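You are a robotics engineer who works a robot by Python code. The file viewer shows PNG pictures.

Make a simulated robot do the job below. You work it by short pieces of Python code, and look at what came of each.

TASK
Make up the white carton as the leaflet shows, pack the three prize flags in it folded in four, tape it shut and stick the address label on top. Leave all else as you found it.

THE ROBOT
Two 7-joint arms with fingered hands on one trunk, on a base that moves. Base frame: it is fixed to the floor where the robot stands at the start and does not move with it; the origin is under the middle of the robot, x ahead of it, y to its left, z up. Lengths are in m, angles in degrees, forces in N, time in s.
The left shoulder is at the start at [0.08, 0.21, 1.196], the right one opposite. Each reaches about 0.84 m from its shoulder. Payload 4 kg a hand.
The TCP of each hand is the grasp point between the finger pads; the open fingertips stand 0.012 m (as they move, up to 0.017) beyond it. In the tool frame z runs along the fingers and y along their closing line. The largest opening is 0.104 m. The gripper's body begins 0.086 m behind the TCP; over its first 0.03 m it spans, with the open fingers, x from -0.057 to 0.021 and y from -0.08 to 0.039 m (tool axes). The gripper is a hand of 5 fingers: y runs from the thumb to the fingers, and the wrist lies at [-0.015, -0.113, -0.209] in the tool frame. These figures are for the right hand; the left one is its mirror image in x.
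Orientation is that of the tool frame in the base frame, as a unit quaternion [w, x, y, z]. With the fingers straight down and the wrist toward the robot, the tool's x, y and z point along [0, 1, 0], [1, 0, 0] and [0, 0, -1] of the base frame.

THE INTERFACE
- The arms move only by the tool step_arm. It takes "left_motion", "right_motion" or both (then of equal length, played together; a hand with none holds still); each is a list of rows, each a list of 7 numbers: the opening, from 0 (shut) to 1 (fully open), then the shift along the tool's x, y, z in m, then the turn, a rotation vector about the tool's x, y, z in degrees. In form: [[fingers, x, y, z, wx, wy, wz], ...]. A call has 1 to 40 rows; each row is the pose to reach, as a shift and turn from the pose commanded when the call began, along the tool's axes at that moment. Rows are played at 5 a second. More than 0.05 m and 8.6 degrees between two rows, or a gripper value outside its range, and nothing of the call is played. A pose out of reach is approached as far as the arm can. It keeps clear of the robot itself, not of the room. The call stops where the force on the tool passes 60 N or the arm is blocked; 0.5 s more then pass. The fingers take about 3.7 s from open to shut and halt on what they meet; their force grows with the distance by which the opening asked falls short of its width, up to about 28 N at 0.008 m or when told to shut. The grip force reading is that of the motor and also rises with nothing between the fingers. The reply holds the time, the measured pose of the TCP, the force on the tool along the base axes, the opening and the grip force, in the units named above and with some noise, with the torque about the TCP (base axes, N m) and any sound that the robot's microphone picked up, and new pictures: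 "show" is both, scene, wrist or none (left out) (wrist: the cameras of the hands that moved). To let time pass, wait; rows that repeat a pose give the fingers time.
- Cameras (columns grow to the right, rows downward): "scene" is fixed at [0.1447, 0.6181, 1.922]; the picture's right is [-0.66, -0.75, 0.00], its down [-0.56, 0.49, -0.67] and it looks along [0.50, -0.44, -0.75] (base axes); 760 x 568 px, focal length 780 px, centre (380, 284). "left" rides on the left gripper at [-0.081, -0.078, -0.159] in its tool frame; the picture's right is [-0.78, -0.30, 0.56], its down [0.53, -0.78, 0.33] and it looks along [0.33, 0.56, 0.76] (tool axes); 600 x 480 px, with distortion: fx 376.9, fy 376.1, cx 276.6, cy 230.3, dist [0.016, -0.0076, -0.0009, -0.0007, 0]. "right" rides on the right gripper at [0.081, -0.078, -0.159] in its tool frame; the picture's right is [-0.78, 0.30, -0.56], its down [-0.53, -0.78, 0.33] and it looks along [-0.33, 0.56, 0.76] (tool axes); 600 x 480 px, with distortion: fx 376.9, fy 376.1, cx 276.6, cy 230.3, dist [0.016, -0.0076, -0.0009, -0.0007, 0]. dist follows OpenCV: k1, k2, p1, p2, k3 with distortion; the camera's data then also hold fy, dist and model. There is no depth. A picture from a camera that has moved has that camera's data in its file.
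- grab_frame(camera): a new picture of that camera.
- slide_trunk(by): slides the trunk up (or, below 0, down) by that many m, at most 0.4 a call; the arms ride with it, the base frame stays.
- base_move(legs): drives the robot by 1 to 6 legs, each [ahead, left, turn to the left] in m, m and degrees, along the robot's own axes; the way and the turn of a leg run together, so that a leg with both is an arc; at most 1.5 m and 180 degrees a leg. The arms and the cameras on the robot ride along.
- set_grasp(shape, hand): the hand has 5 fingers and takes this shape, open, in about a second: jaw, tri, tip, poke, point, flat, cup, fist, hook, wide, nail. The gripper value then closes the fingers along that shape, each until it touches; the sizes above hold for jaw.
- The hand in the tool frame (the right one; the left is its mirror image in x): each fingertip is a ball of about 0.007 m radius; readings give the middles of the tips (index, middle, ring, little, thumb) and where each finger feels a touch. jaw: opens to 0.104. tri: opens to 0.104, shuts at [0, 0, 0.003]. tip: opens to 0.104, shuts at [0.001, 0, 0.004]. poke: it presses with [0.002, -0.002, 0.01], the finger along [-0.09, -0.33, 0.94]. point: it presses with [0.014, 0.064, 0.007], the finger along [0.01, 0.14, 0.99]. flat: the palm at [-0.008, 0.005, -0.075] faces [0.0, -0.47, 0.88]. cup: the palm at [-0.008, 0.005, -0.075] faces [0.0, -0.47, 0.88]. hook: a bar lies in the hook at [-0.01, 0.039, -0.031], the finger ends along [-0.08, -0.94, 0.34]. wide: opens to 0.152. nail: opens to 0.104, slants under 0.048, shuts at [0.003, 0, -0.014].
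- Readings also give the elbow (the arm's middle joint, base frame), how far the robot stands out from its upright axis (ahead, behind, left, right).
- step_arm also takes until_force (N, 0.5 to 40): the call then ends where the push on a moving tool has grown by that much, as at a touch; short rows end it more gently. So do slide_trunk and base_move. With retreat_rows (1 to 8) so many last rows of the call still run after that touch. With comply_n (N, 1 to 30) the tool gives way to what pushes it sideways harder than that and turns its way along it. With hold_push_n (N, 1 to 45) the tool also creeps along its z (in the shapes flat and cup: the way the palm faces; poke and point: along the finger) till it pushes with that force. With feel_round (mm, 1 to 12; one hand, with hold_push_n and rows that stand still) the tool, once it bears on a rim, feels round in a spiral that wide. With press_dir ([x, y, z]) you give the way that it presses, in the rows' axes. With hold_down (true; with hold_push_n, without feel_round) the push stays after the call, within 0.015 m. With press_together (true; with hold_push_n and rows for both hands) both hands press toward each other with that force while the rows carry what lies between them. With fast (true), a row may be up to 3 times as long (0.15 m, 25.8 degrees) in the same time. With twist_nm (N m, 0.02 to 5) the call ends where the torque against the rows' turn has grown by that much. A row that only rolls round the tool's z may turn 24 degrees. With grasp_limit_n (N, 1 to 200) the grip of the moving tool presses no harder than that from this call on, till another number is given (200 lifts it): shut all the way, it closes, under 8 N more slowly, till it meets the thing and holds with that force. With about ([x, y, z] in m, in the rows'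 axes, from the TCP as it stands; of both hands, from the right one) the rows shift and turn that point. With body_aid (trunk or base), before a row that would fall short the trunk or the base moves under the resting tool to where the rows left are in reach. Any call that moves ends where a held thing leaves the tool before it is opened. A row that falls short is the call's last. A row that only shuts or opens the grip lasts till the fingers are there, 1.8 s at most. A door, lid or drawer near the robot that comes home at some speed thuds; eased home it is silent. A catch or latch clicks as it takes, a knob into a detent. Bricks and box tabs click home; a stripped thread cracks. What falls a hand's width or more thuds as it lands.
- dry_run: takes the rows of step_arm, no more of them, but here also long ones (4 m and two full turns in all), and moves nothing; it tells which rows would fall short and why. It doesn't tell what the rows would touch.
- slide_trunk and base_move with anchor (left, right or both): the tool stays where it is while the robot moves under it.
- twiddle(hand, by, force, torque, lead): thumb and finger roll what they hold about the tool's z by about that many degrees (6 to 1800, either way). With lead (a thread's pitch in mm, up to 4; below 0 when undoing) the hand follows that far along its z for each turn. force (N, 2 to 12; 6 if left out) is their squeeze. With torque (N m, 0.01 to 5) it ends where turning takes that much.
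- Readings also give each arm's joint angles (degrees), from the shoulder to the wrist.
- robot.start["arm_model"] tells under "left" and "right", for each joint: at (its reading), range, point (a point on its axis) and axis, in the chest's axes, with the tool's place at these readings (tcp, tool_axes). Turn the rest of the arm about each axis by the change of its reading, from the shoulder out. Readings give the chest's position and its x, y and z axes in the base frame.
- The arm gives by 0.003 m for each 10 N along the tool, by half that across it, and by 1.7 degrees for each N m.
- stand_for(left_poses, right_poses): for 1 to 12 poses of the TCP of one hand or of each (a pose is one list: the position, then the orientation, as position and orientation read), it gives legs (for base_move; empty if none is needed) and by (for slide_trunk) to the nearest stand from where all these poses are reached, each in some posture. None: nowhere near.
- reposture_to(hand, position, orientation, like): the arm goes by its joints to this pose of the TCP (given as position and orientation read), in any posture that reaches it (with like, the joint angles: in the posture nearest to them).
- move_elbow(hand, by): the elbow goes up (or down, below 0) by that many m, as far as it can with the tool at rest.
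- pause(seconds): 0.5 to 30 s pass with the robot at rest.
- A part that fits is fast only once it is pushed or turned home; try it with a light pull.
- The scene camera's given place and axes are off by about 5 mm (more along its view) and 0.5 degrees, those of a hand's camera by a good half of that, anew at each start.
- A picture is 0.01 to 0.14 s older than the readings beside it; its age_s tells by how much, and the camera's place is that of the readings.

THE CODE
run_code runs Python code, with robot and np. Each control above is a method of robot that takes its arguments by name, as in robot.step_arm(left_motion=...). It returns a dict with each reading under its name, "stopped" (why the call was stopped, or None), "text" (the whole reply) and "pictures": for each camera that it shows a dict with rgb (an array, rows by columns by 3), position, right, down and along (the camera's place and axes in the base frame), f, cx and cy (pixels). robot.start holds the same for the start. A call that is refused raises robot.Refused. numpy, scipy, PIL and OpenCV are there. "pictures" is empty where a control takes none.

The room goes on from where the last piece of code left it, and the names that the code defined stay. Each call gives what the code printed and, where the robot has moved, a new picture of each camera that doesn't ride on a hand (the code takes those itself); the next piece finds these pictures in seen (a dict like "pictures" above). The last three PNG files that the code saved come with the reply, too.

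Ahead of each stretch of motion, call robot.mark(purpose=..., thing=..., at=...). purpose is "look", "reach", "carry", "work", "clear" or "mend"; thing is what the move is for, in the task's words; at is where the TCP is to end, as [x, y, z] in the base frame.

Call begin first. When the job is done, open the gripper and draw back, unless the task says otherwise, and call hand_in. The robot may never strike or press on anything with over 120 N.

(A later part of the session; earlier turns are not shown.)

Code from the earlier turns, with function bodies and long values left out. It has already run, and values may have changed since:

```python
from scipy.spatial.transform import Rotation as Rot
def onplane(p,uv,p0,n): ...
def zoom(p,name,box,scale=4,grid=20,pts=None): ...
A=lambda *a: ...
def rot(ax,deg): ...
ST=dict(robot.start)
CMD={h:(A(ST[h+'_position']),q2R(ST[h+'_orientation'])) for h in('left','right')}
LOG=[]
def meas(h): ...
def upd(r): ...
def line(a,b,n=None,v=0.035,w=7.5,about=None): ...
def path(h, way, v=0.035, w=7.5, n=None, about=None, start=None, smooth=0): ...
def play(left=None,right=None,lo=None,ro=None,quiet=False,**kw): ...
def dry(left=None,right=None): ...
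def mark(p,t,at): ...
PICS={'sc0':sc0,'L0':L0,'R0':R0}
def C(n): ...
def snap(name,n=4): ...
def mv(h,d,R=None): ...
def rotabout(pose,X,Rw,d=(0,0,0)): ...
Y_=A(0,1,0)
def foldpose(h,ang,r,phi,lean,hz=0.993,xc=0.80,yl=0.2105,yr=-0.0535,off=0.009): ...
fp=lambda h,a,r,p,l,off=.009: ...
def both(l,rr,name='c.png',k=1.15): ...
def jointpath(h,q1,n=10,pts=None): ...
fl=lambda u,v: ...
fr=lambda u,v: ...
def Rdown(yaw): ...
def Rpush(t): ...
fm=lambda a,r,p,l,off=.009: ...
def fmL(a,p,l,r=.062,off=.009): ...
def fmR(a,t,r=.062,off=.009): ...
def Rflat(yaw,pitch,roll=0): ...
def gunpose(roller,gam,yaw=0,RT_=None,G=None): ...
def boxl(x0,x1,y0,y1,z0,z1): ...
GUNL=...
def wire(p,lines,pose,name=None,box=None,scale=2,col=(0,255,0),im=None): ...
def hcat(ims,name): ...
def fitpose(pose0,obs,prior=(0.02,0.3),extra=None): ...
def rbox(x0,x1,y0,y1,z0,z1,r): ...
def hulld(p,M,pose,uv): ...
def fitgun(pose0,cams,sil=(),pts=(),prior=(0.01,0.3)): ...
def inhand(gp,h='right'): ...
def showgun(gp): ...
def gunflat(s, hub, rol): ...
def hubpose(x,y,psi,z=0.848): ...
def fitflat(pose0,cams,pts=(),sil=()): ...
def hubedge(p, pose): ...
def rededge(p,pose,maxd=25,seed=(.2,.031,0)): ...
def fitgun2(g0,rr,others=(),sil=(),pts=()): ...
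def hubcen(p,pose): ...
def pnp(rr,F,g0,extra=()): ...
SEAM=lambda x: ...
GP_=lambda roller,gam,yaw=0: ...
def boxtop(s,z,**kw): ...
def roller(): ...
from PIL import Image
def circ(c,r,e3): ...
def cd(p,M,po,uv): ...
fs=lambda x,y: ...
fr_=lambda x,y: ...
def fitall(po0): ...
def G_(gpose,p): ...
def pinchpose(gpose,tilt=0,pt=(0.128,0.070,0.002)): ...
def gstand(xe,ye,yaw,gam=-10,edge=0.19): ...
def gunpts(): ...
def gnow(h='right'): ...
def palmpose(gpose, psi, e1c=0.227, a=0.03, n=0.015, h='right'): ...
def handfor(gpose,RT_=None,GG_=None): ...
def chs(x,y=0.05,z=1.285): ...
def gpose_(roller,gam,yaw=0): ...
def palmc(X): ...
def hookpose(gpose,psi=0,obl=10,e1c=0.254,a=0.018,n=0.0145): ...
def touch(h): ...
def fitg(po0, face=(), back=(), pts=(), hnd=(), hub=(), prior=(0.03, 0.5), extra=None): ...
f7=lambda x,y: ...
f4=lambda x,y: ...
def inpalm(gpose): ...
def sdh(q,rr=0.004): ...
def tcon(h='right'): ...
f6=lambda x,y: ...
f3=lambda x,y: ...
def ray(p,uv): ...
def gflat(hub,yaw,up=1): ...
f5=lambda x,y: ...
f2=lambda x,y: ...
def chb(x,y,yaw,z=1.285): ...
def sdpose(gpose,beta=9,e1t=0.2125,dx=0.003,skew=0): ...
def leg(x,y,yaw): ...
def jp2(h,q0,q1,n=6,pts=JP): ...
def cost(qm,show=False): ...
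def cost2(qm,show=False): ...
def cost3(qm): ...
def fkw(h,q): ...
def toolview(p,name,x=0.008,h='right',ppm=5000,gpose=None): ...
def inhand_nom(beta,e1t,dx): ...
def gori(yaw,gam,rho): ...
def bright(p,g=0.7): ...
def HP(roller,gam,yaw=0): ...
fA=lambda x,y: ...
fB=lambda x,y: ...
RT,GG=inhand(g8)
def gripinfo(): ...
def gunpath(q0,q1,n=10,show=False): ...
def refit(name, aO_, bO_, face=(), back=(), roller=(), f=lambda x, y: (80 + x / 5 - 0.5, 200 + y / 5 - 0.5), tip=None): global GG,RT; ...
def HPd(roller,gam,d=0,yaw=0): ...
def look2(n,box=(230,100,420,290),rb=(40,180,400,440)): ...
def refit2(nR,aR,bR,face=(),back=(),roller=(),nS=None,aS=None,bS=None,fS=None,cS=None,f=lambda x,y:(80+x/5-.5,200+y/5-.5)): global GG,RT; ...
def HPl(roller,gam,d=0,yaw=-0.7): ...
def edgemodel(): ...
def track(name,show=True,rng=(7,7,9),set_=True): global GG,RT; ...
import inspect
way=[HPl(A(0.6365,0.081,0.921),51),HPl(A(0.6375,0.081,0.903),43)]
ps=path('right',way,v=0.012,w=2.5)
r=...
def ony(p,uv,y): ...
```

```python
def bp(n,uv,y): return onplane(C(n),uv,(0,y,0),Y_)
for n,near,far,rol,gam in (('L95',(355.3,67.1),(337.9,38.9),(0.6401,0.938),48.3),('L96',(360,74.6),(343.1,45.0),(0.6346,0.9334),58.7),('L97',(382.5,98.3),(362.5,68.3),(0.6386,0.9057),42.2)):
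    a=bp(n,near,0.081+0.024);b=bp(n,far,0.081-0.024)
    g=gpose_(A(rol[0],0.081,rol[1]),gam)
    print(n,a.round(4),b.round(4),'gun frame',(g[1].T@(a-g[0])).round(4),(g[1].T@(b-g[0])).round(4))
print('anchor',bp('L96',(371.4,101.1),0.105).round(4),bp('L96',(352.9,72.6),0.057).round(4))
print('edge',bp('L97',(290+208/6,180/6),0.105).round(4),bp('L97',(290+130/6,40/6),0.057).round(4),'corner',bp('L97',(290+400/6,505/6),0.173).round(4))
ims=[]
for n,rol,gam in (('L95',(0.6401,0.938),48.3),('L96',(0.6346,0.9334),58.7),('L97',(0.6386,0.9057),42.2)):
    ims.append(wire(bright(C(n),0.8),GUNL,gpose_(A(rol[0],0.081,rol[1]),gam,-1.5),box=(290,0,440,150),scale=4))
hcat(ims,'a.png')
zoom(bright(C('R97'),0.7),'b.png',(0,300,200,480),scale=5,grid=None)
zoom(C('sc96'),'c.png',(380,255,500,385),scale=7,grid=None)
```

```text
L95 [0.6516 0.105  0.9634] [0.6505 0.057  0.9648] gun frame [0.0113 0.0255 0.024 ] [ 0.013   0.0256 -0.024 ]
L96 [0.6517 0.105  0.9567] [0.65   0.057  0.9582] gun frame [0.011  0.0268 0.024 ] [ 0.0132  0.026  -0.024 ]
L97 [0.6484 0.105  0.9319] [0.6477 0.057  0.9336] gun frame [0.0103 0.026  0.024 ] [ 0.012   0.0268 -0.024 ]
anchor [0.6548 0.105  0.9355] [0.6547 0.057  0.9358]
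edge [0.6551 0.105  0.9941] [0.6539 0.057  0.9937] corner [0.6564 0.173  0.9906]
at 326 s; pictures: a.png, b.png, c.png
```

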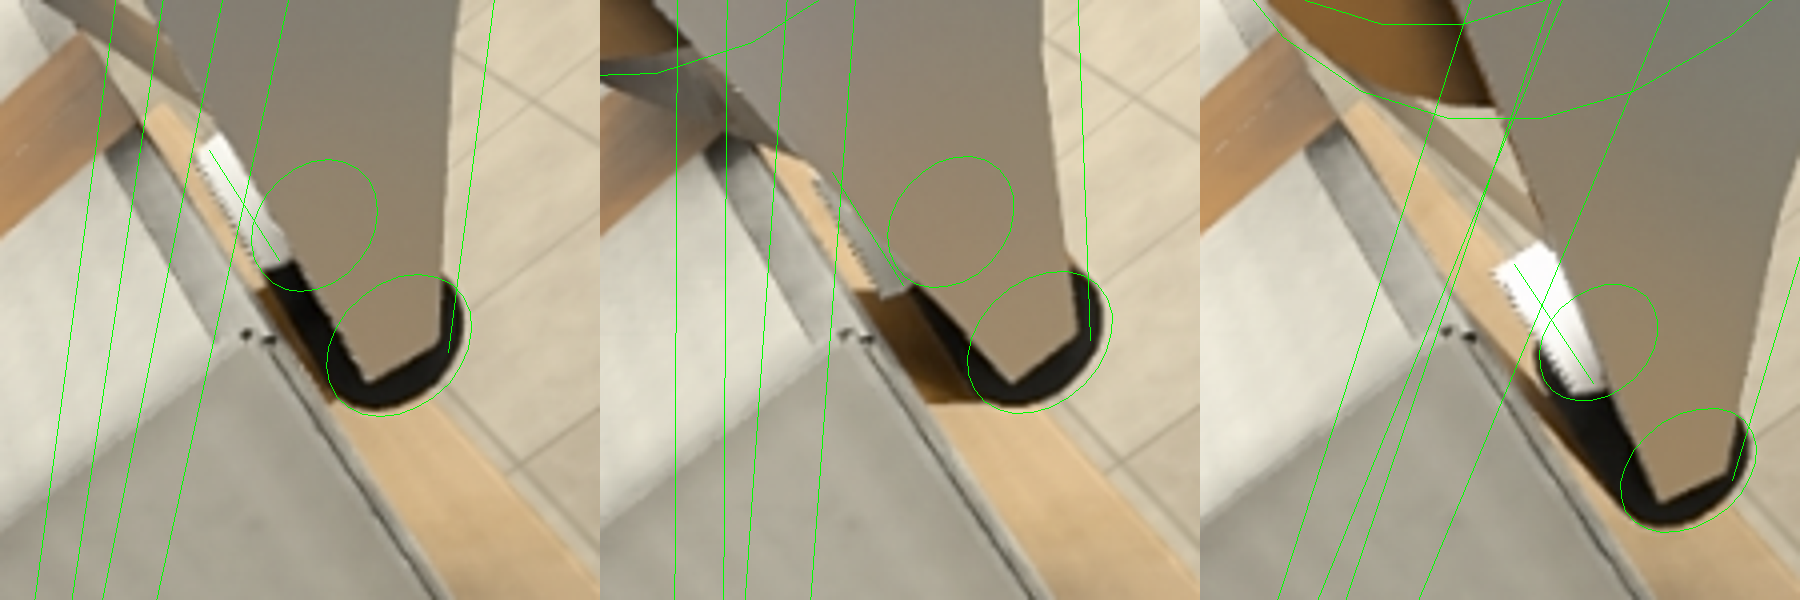

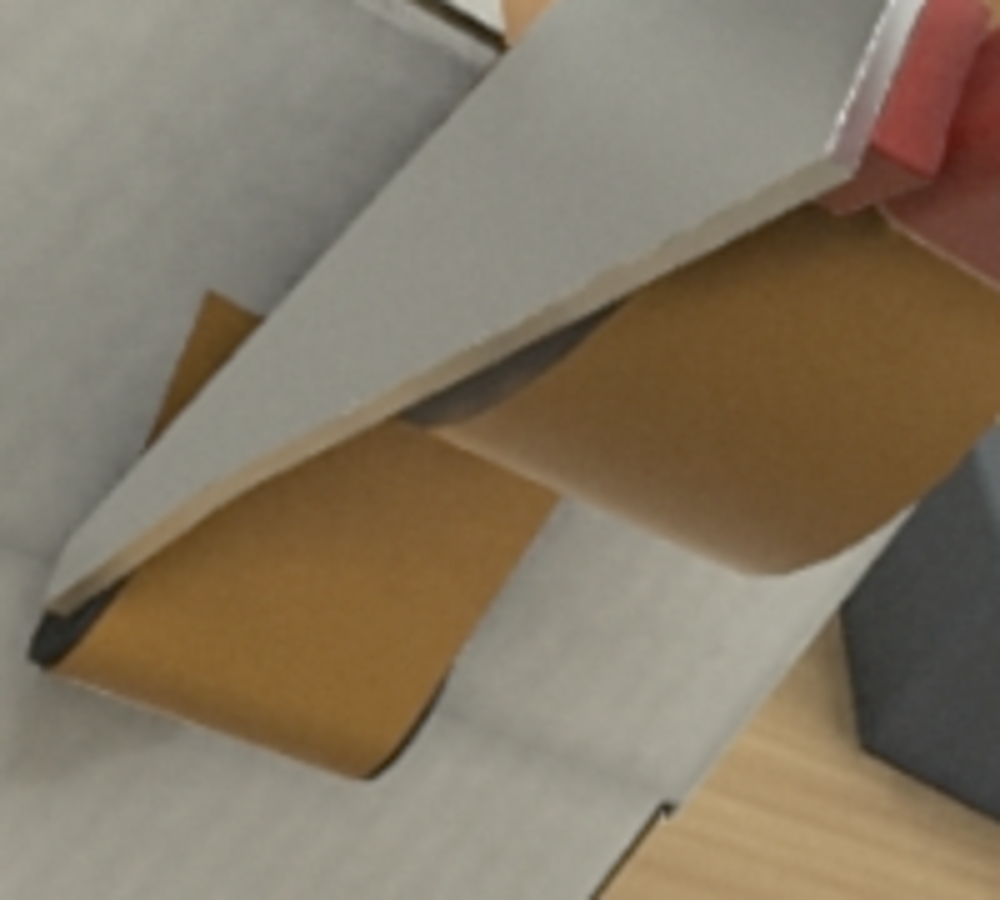

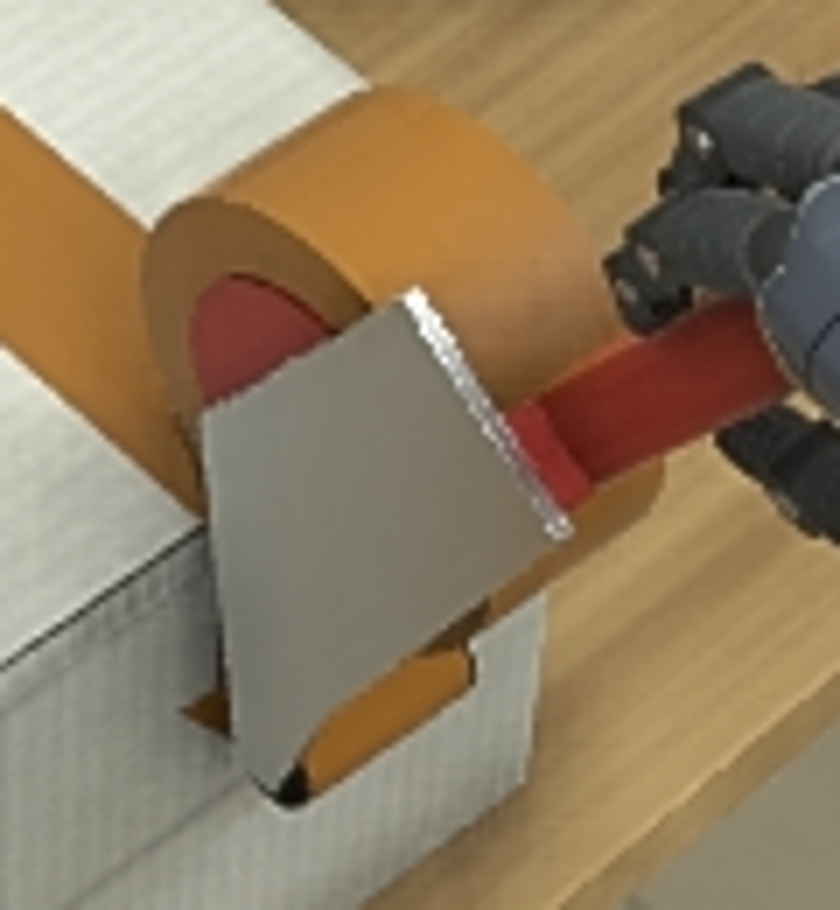

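```python
print([k for k in PICS.keys()][-40:])
ims=[]
for n in ('R91','R92','R93','R94'):
    if n in PICS:
        im=Image.fromarray(bright(C(n),0.75)['rgb']).crop((0,220,260,480)).resize((520,520),Image.BICUBIC);ims.append(im)
hcat(ims,'a.png')
ims=[]
for n in ('sc91','sc92','sc93','sc94','sc97'):
    if n in PICS:
        im=Image.fromarray(C(n)['rgb']).crop((370,280,490,410)).resize((420,455),Image.BICUBIC);ims.append(im)
hcat(ims,'b.png')
```

```text
['R83', 'sc83', 'sc84', 'R84', 'L84', 'R85', 'sc85', 'R86', 'sc86', 'R87', 'sc87', 'R88', 'sc88', 'sc89', 'R89', 'L89', 'R90', 'sc90', 'L90', 'R91', 'sc91', 'L91', 'R92', 'sc92', 'L92', 'R93', 'sc93', 'L93', 'R94', 'sc94', 'L94', 'sc95', 'R95', 'L95', 'sc96', 'R96', 'L96', 'sc97', 'R97', 'L97']
at 326 s; pictures: none, as the robot has not moved
```

```python
ims=[]
for n in ('R91','R92','R93','R94'):
    im=Image.fromarray(bright(C(n),0.75)['rgb']).crop((0,220,260,480)).resize((470,470),Image.BICUBIC);ims.append(im)
hcat(ims,'a1.png')
ims=[]
for n in ('sc91','sc92','sc93','sc94'):
    im=Image.fromarray(C(n)['rgb']).crop((370,280,490,410)).resize((450,487),Image.BICUBIC);ims.append(im)
hcat(ims,'b1.png')
import os;print(os.getcwd(),os.listdir('.')[:20])
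```

```text
/workdir/runs/start0 ['a1.png', 'now.json', '.link', 'r.png', 't.png', '.new', 'a.png', '.mark', 'c.png', '.shown', 'l.png', 'printed.txt', 'pics', 'b1.png', 'b.png']
at 326 s; pictures: a1.png, b1.png
```

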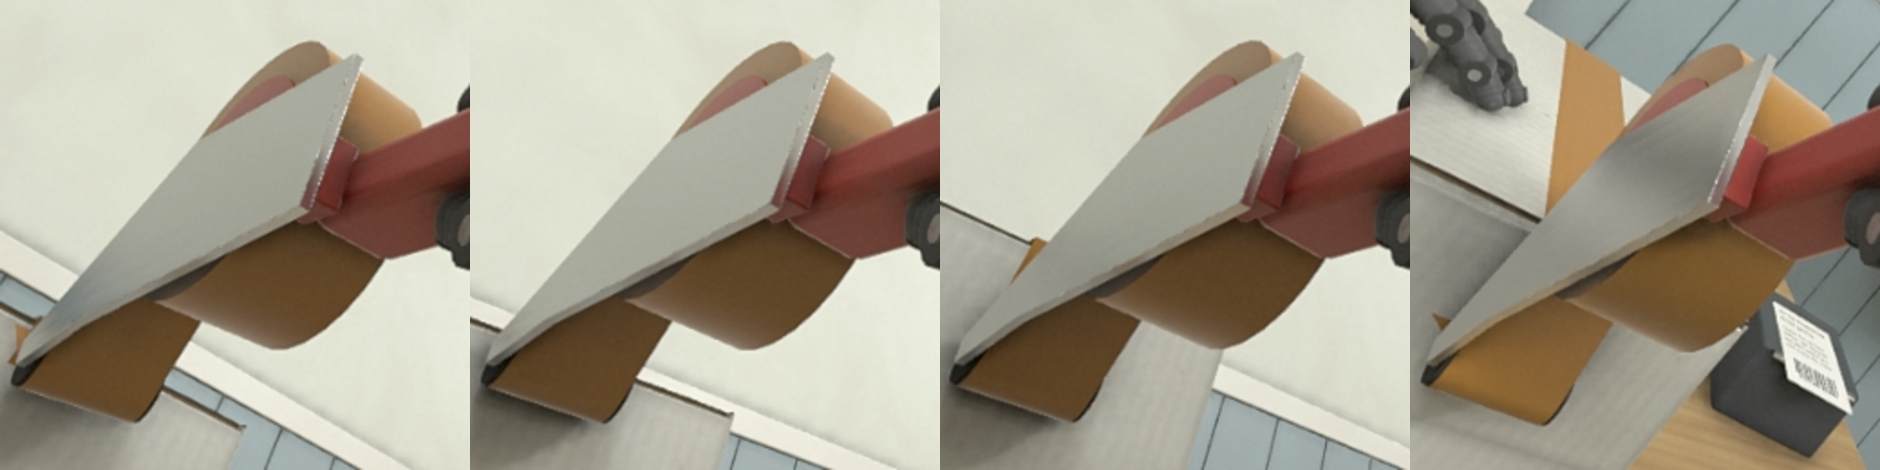

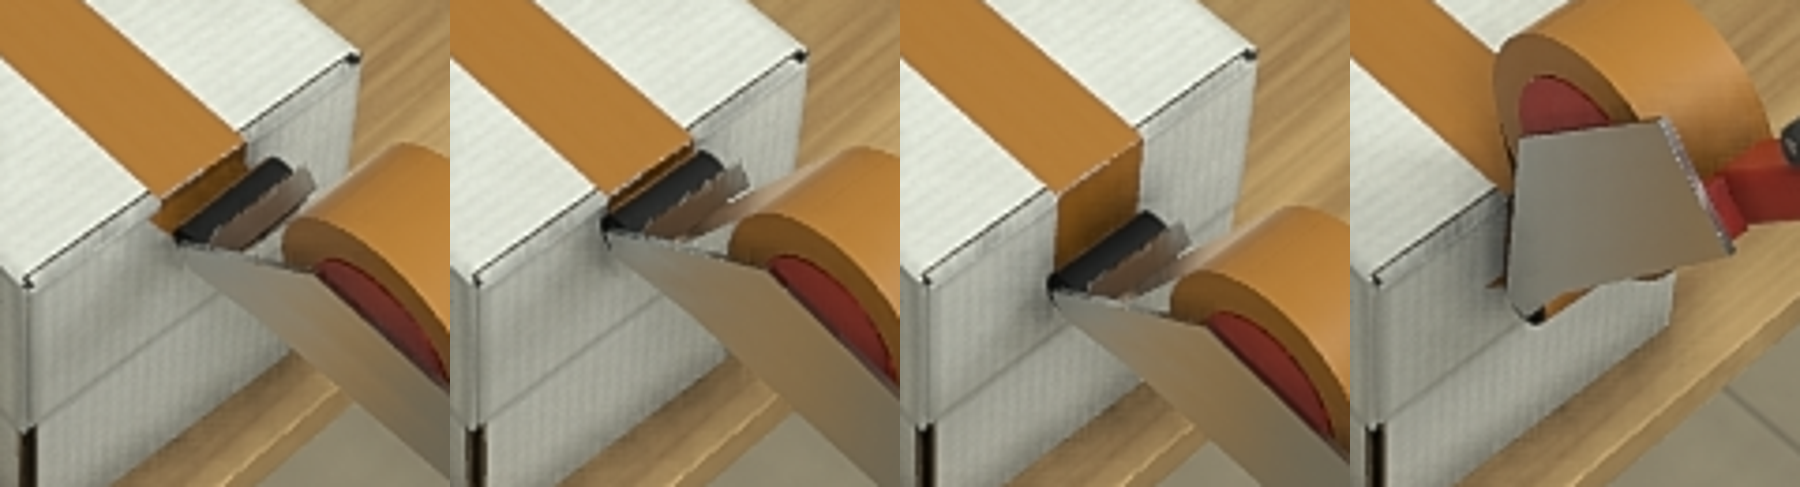

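```python
ims=[]
for n in ('L92','L93','L94'):
    im=Image.fromarray(bright(C(n),0.8)['rgb']).crop((300,0,420,130)).resize((600,650),Image.BICUBIC);ims.append(im);print(C(n)['position'])
hcat(ims,'a2.png')
print([ (l[0],l[3]) for l in LOG[-8:]])
```

```text
[0.6538 0.3419 1.0851]
[0.6539 0.3415 1.0855]
[0.6546 0.3417 1.0851]
[(306.4, None), (310.7, None), (313.9, None), (315.5, None), (317.1, None), (322.5, None), (323.8, None), (326.5, None)]
at 326 s; pictures: a2.png
```

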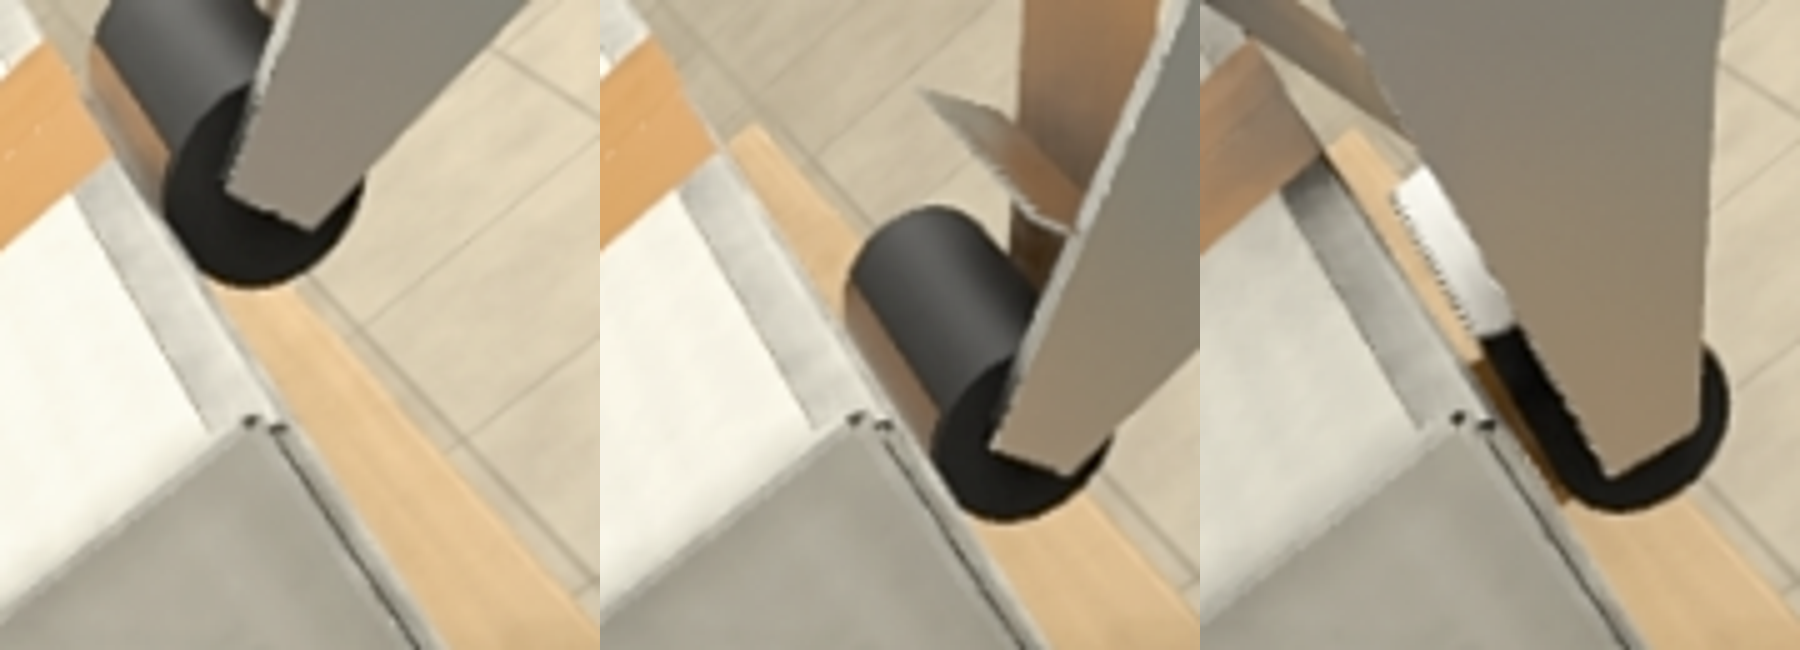

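```python
RTl,GGl=RT.copy(),GG.copy()
way=[HPl(A(0.6375,0.081,0.920),47),HPl(A(0.6375,0.081,0.929),53)]
p1=path('right',way,v=0.015,w=3)
p2=line(p1[-1],HPl(A(0.6485,0.081,0.926),53),n=4)
ps=p1+p2
r=dry(right=ps)
if 'short' not in r['text']:
    mark('work','tape (cut at the blade)',ps[-1][0])
    r=play(right=ps+[ps[-1]]*2)
    snap('sc98'); snap('R98'); snap('L98')
    g=track('R98')
    zoom(C('L98'),'a.png',(290,0,440,150),scale=6,grid=None)
```

```text
every row is in reach
right fingertips at the last pose, as now bent (base frame): [[0.549, 0.09, 1.132], [0.548, 0.075, 1.136], [0.541, 0.058, 1.136], [0.53, 0.045, 1.148], [0.528, 0.085, 1.111]]
t 328.7 stopped: None
  r P [0.5339 0.0847 1.1309] err [-4.9  0.1  5.5] 0.4deg F [-9.9, -2.1, 1.2] T [-0.06, 0.76, 0.25] open 0.0125 gf 28.1 q [-17, 10, -13, 121, 153, 48, -166]
  | left_mean force: [1.8, -3.15, 12.76]
  | left_touch: [-, [0.0111, 0.1049, -0.0151], -, -, -]
  | right_mean force: [-9.75, -2.16, 0.34]
  | right_touch: [[0.0035, 0.0079, 0.0036], [-0.0098, 0.0082, 0.0024], [-0.0294, 0.024, -0.0624], -, [0.0002, -0.0156, 0.0046]]
  | right joints allow a turn about the tool's z of: [300.0, 0.0]
  | stops so far: 1, the hardest at 62 N
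roller in tool [ 0.0424 -0.0888  0.2044] butt [-0.0173  0.0155 -0.0646] beta -14.6 skew -11.6 roll -1.7
score 0.91 roller [0.6346 0.0859 0.9276] gam 55.2 yaw -2.3 tilt 2.5
at 329 s; pictures: scene, a.png
```

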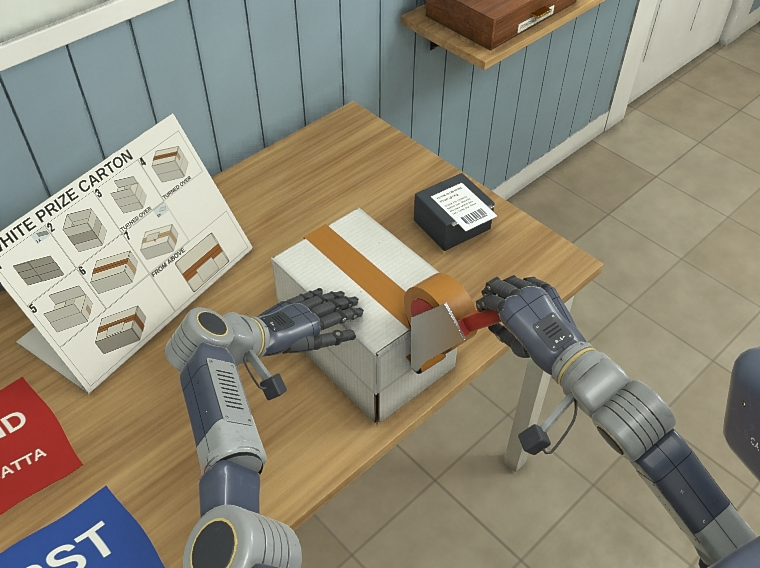

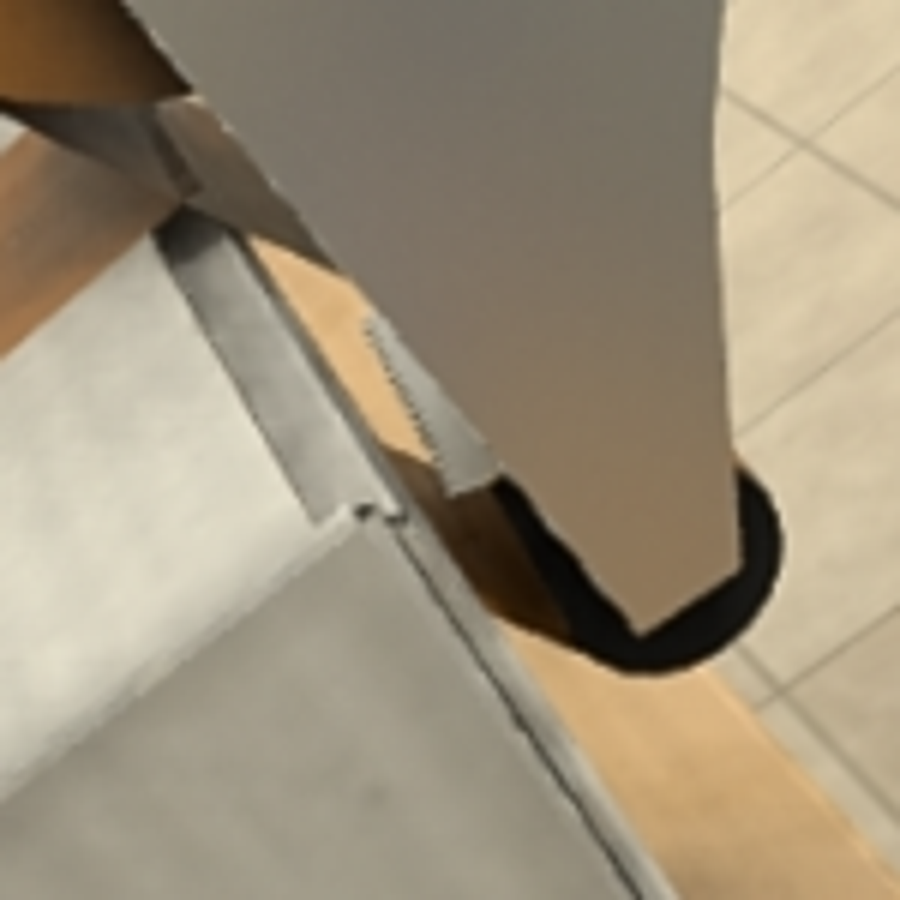

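```python
way=[HPl(A(0.6365,0.080,0.936),51),HPl(A(0.6385,0.080,0.982),42)]
p1=path('right',way,v=0.02,w=3.5)
p2=line(p1[-1],HPl(A(0.6535,0.080,0.982),42),n=3)
ps=p1+p2
r=dry(right=ps)
if 'short' not in r['text']:
    mark('mend','tape (restart the free span at the edge)',ps[-1][0])
    r=play(right=ps+[ps[-1]]*2)
    snap('sc99'); snap('R99'); snap('L99')
    g=track('R99')
    zoom(C('L99'),'a.png',(290,0,440,150),scale=6,grid=None)
    zoom(C('sc99'),'b.png',(370,255,500,385),scale=6,grid=None)
```

```text
every row is in reach
right fingertips at the last pose, as now bent (base frame): [[0.516, 0.087, 1.166], [0.515, 0.074, 1.168], [0.506, 0.058, 1.167], [0.495, 0.045, 1.177], [0.499, 0.085, 1.14]]
t 330.5 stopped: None
  r P [0.5058 0.0847 1.1585] err [-2.   0.7  1.6] 0.5deg F [-4.4, -2.8, -5.5] T [-0.11, 0.42, 0.49] open 0.0125 gf 28.0 q [-18, 1, -14, 126, 142, 35, -157]
  | left_mean force: [2.08, -2.5, 12.5]
  | left_touch: [[-0.012, 0.0953, -0.0183], [0.0099, 0.1047, -0.0158], -, -, -]
  | right_mean force: [-5.03, -2.39, -4.65]
  | right_touch: [[0.0067, 0.0081, 0.0031], [-0.0099, 0.0076, 0.0017], [-0.0287, 0.0244, -0.0601], -, [0.0011, -0.0154, 0.0039]]
  | right joints allow a turn about the tool's z of: [280.0, 0.0]
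  | stops so far: 1, the hardest at 62 N
roller in tool [ 0.0427 -0.0912  0.205 ] butt [-0.0162  0.015  -0.0635] beta -15.0 skew -11.5 roll -0.6
score 0.95 roller [0.6421 0.0861 0.9752] gam 44.8 yaw -1.2 tilt 2.2
at 331 s; pictures: scene, a.png, b.png
```

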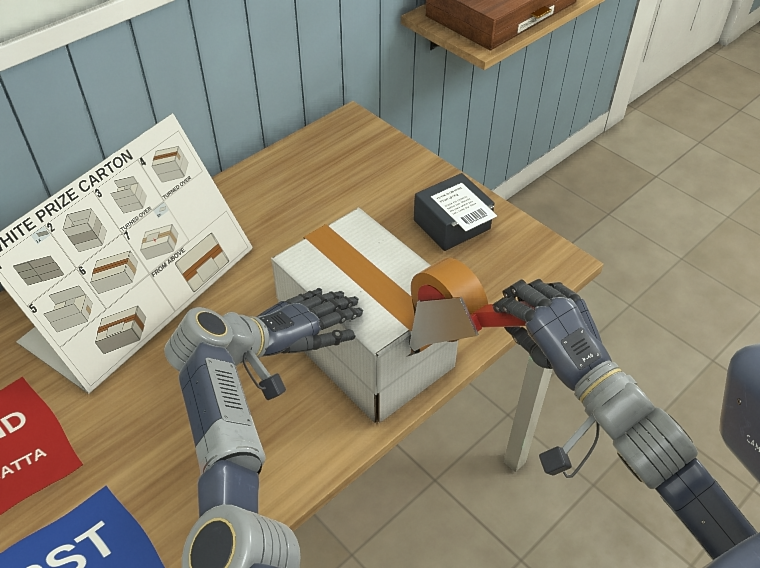

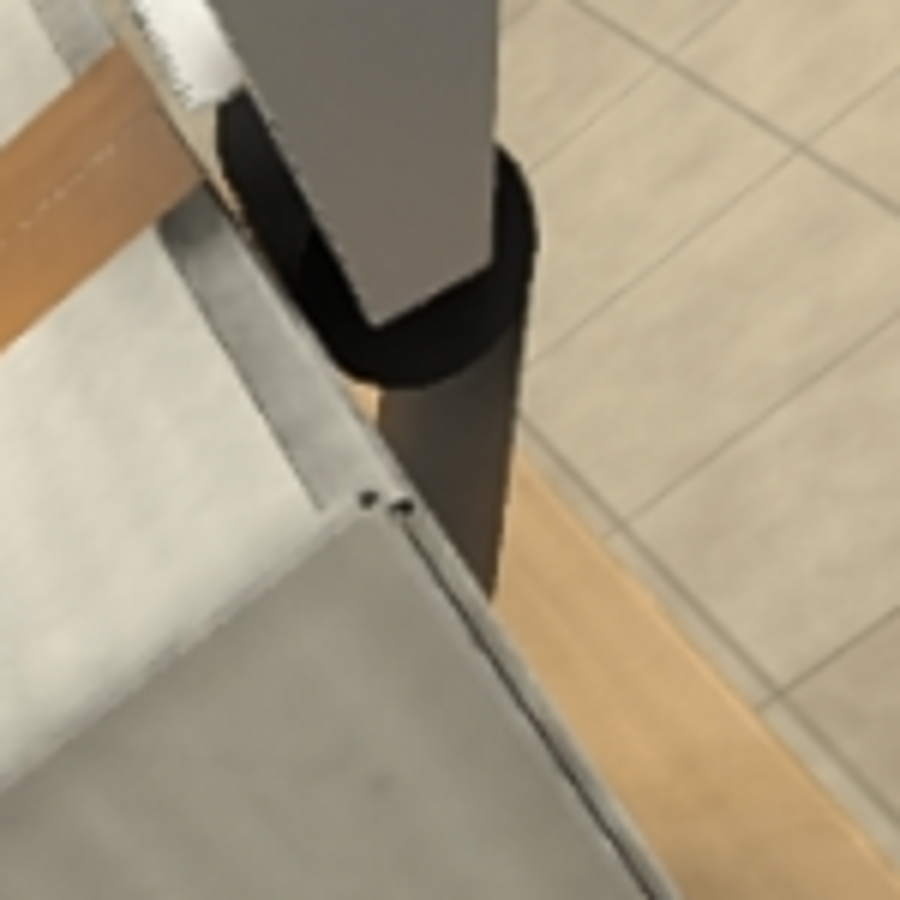

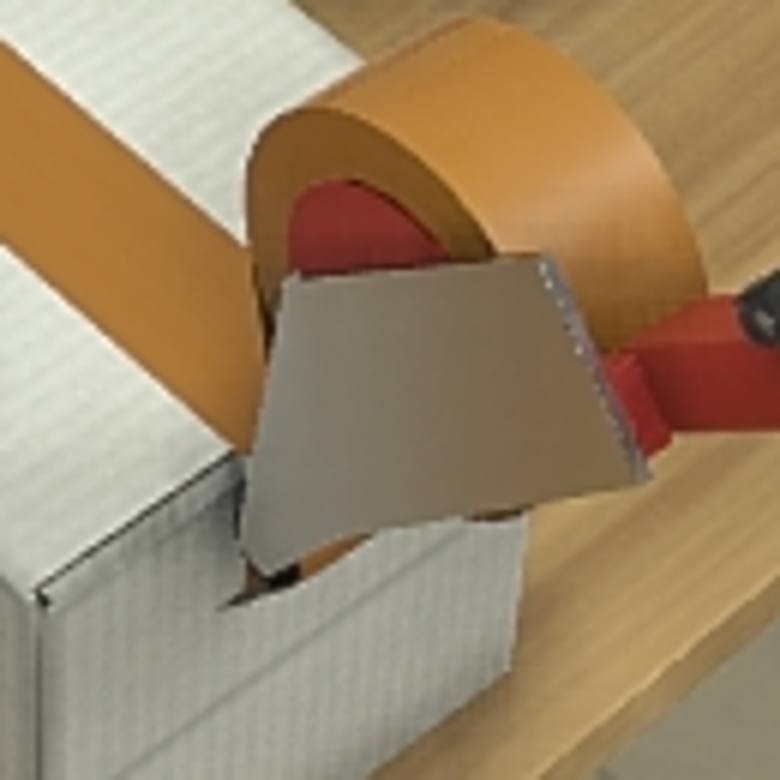

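```python
ps=line(CMD['right'],mv('right',(0.007,-0.002,0.005)),n=3)
r=play(right=ps+[ps[-1]]*2)
snap('sc100'); snap('R100'); snap('L100')
g=track('R100')
zoom(C('L100'),'a.png',(290,0,440,150),scale=6,grid=None)
```

```text
t 331.6 stopped: None
  r P [0.512  0.0833 1.1627] err [-2.8  1.3  0.8] 1.2deg F [-7.5, -2.2, -5.3] T [-0.09, 0.92, 0.4] open 0.0125 gf 28.2 q [-17, 3, -14, 125, 146, 37, -159]
  | left_mean force: [2.37, -3.13, 12.7]
  | left_touch: [-, [0.0116, 0.105, -0.0151], -, -, -]
  | right_mean force: [-8.04, -2.12, -5.81]
  | right_touch: [[0.0071, 0.0079, 0.003], [-0.0113, 0.0068, 0.0011], [-0.0292, 0.0252, -0.0603], -, [0.0007, -0.016, 0.0043]]
  | right joints allow a turn about the tool's z of: [280.0, 0.0]
  | heard: rip
  | stops so far: 1, the hardest at 62 N
roller in tool [ 0.0421 -0.0968  0.2014] butt [-0.0152  0.0168 -0.0644] beta -16.6 skew -10.9 roll -3.1
score 0.95 roller [0.6398 0.0855 0.9747] gam 47.2 yaw -3.6 tilt 3.8
at 332 s; pictures: scene, a.png
```

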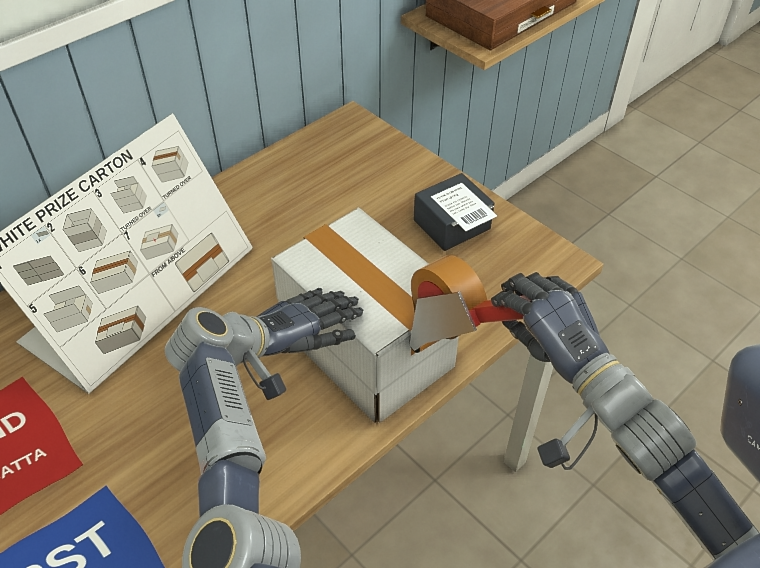

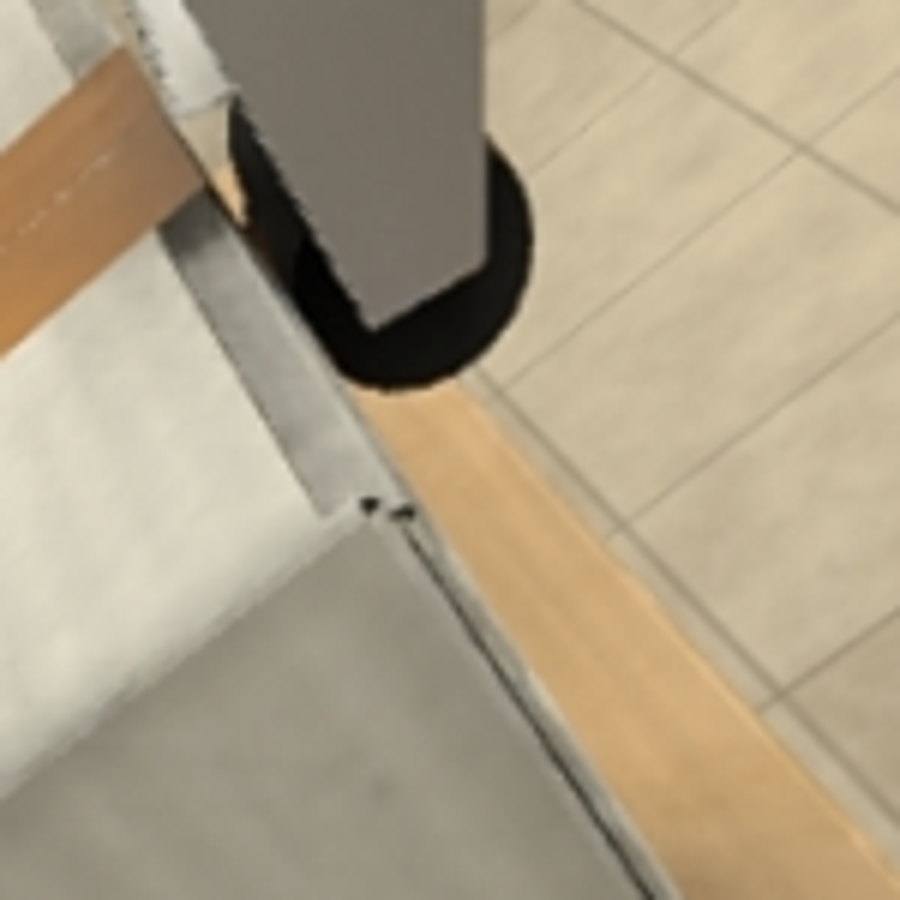

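```python
def gblend(a,b,t):
    Rm=Rot.from_matrix(np.stack([a[1],b[1]])).mean([1-t,t]).as_matrix();return a[0]*(1-t)+b[0]*t,Rm
cur=(RT.copy(),GG.copy());track('R99');p99=(RT.copy(),GG.copy())
RTl,GGl=gblend(cur,p99,0.7);RT,GG=RTl.copy(),GGl.copy()
way=[HPl(A(0.637,0.082,0.976),46),HPl(A(0.635,0.082,0.955),54),HPl(A(0.635,0.082,0.934),56)]
ps=path('right',way,v=0.014,w=3);print(len(ps))
r=dry(right=ps)
if 'short' not in r['text']:
    mark('work','tape (cut at the blade)',ps[-1][0])
    r=play(right=ps+[ps[-1]]*1)
    snap('sc101'); snap('R101'); snap('L101')
    g=track('R101')
    zoom(C('L101'),'a.png',(290,0,440,150),scale=6,grid=None)
```

```text
roller in tool [ 0.0424 -0.1006  0.1993] butt [-0.016   0.0189 -0.0636] beta -17.8 skew -11.5 roll 0.1
score 0.90 roller [0.6362 0.0861 0.9724] gam 48.4 yaw -1.0 tilt 2.2
6
every row is in reach
right fingertips at the last pose, as now bent (base frame): [[0.547, 0.092, 1.146], [0.545, 0.076, 1.149], [0.539, 0.06, 1.152], [0.529, 0.047, 1.163], [0.526, 0.085, 1.122]]
t 333.5 stopped: None
  r P [0.5259 0.0867 1.1576] err [-11.3   1.   18.5] 1.6deg F [-18.6, -2.5, 18.9] T [-0.37, 0.77, 0.44] open 0.0142 gf 27.8 q [-16, 11, -14, 123, 156, 46, -170]
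  | left_touch: [-, [0.0131, 0.1046, -0.0147], -, -, -]
  | right_touch: [[0.0053, 0.0083, 0.0024], [-0.0103, 0.0091, 0.0026], [-0.0305, 0.024, -0.0636], -, [0.0004, -0.0145, 0.0029]]
  | right joints allow a turn about the tool's z of: [300.0, 0.0]
  | heard: snap, rip, snap
  | stops so far: 1, the hardest at 62 N
!! off command right (np.float64(0.02166487269562972), np.float64(1.620428898065311))
roller in tool [ 0.0435 -0.0874  0.2026] butt [-0.0174  0.0174 -0.066 ] beta -14.7 skew -11.7 roll -2.9
score 0.95 roller [0.6388 0.0838 0.9631] gam 51.8 yaw -1.4 tilt 0.9
at 333 s; pictures: scene, a.png
```

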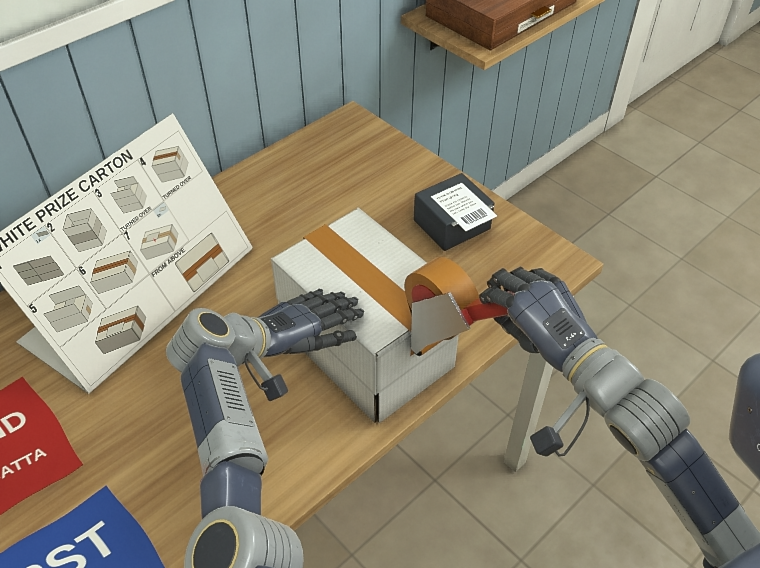

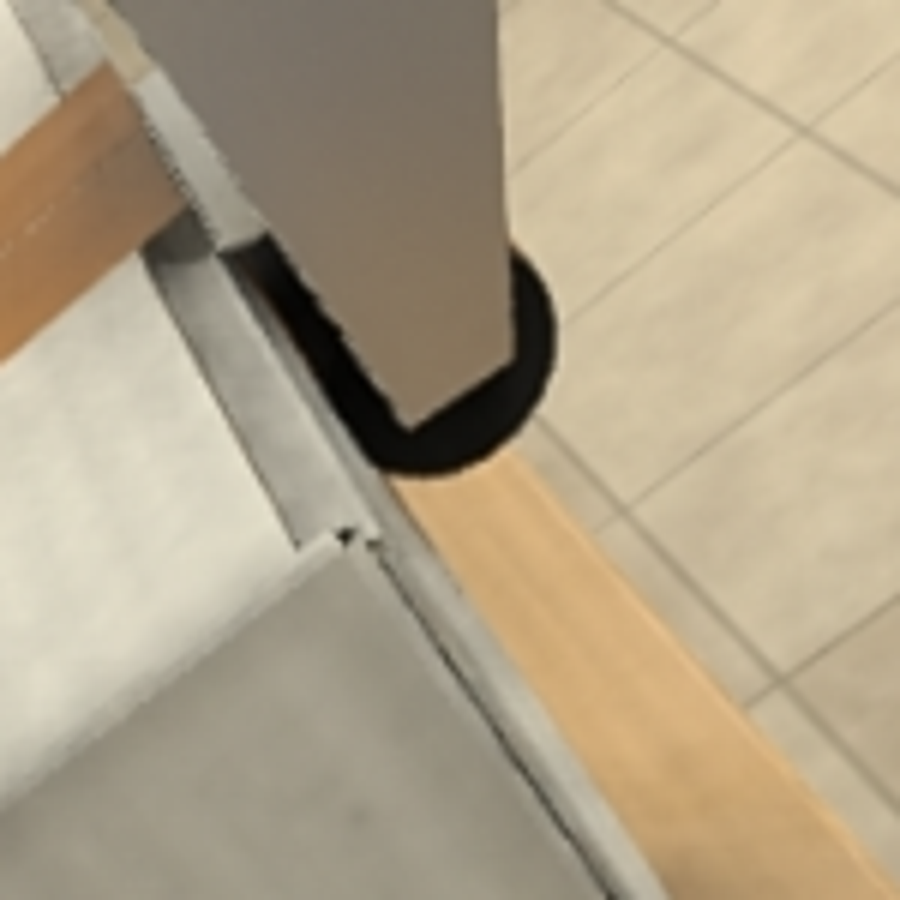

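```python
P,R=meas('right')
Rc=CMD['right'][1]
way=[(P+A(-0.006,0,0.003),R),(P+A(-0.05,-0.015,0.0),rot(Y_,-8)@R)]
ps=line(CMD['right'],way[0],n=2)+line(way[0],way[1],n=3)
r=dry(right=ps)
mark('clear','tape gun (off the carton after the cut)',ps[-1][0])
r=play(right=ps)
snap('sc102'); snap('R102'); snap('L102')
g=track('R102')
zoom(C('L102'),'a.png',(290,0,470,180),scale=5,grid=None)
zoom(C('sc102'),'b.png',(350,255,500,425),scale=5,grid=None)
Image.fromarray(bright(C('R102'),0.85)['rgb']).resize((1200,960)).save('c.png')
```

```text
every row is in reach
right fingertips at the last pose, as now bent (base frame): [[0.485, 0.078, 1.167], [0.483, 0.063, 1.171], [0.475, 0.046, 1.169], [0.464, 0.033, 1.18], [0.468, 0.07, 1.141]]
t 335.7 stopped: None
  r P [0.475  0.072  1.1581] err [-0.9  0.3  0.5] 0.3deg F [-1.7, -2.7, -2.6] T [-0.14, 0.6, 0.52] open 0.0139 gf 28.2 q [-14, -7, -13, 132, 150, 28, -166]
  | left_touch: [[-0.0125, 0.0956, -0.0187], [0.0106, 0.1047, -0.0151], -, -, -]
  | right_touch: [[0.0069, 0.0086, 0.0028], [-0.0098, 0.0086, 0.0021], [-0.0294, 0.0245, -0.0625], -, [0.0005, -0.0138, 0.0027]]
  | right joints allow a turn about the tool's z of: [0.0, 0.0]
  | stops so far: 1, the hardest at 62 N
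roller in tool [ 0.041  -0.0849  0.2069] butt [-0.0159  0.0156 -0.0642] beta -13.8 skew -10.9 roll -2.3
score 0.94 roller [0.6192 0.0665 0.9823] gam 42.6 yaw -1.2 tilt 0.2
at 336 s; pictures: scene, a.png, b.png, c.png
```

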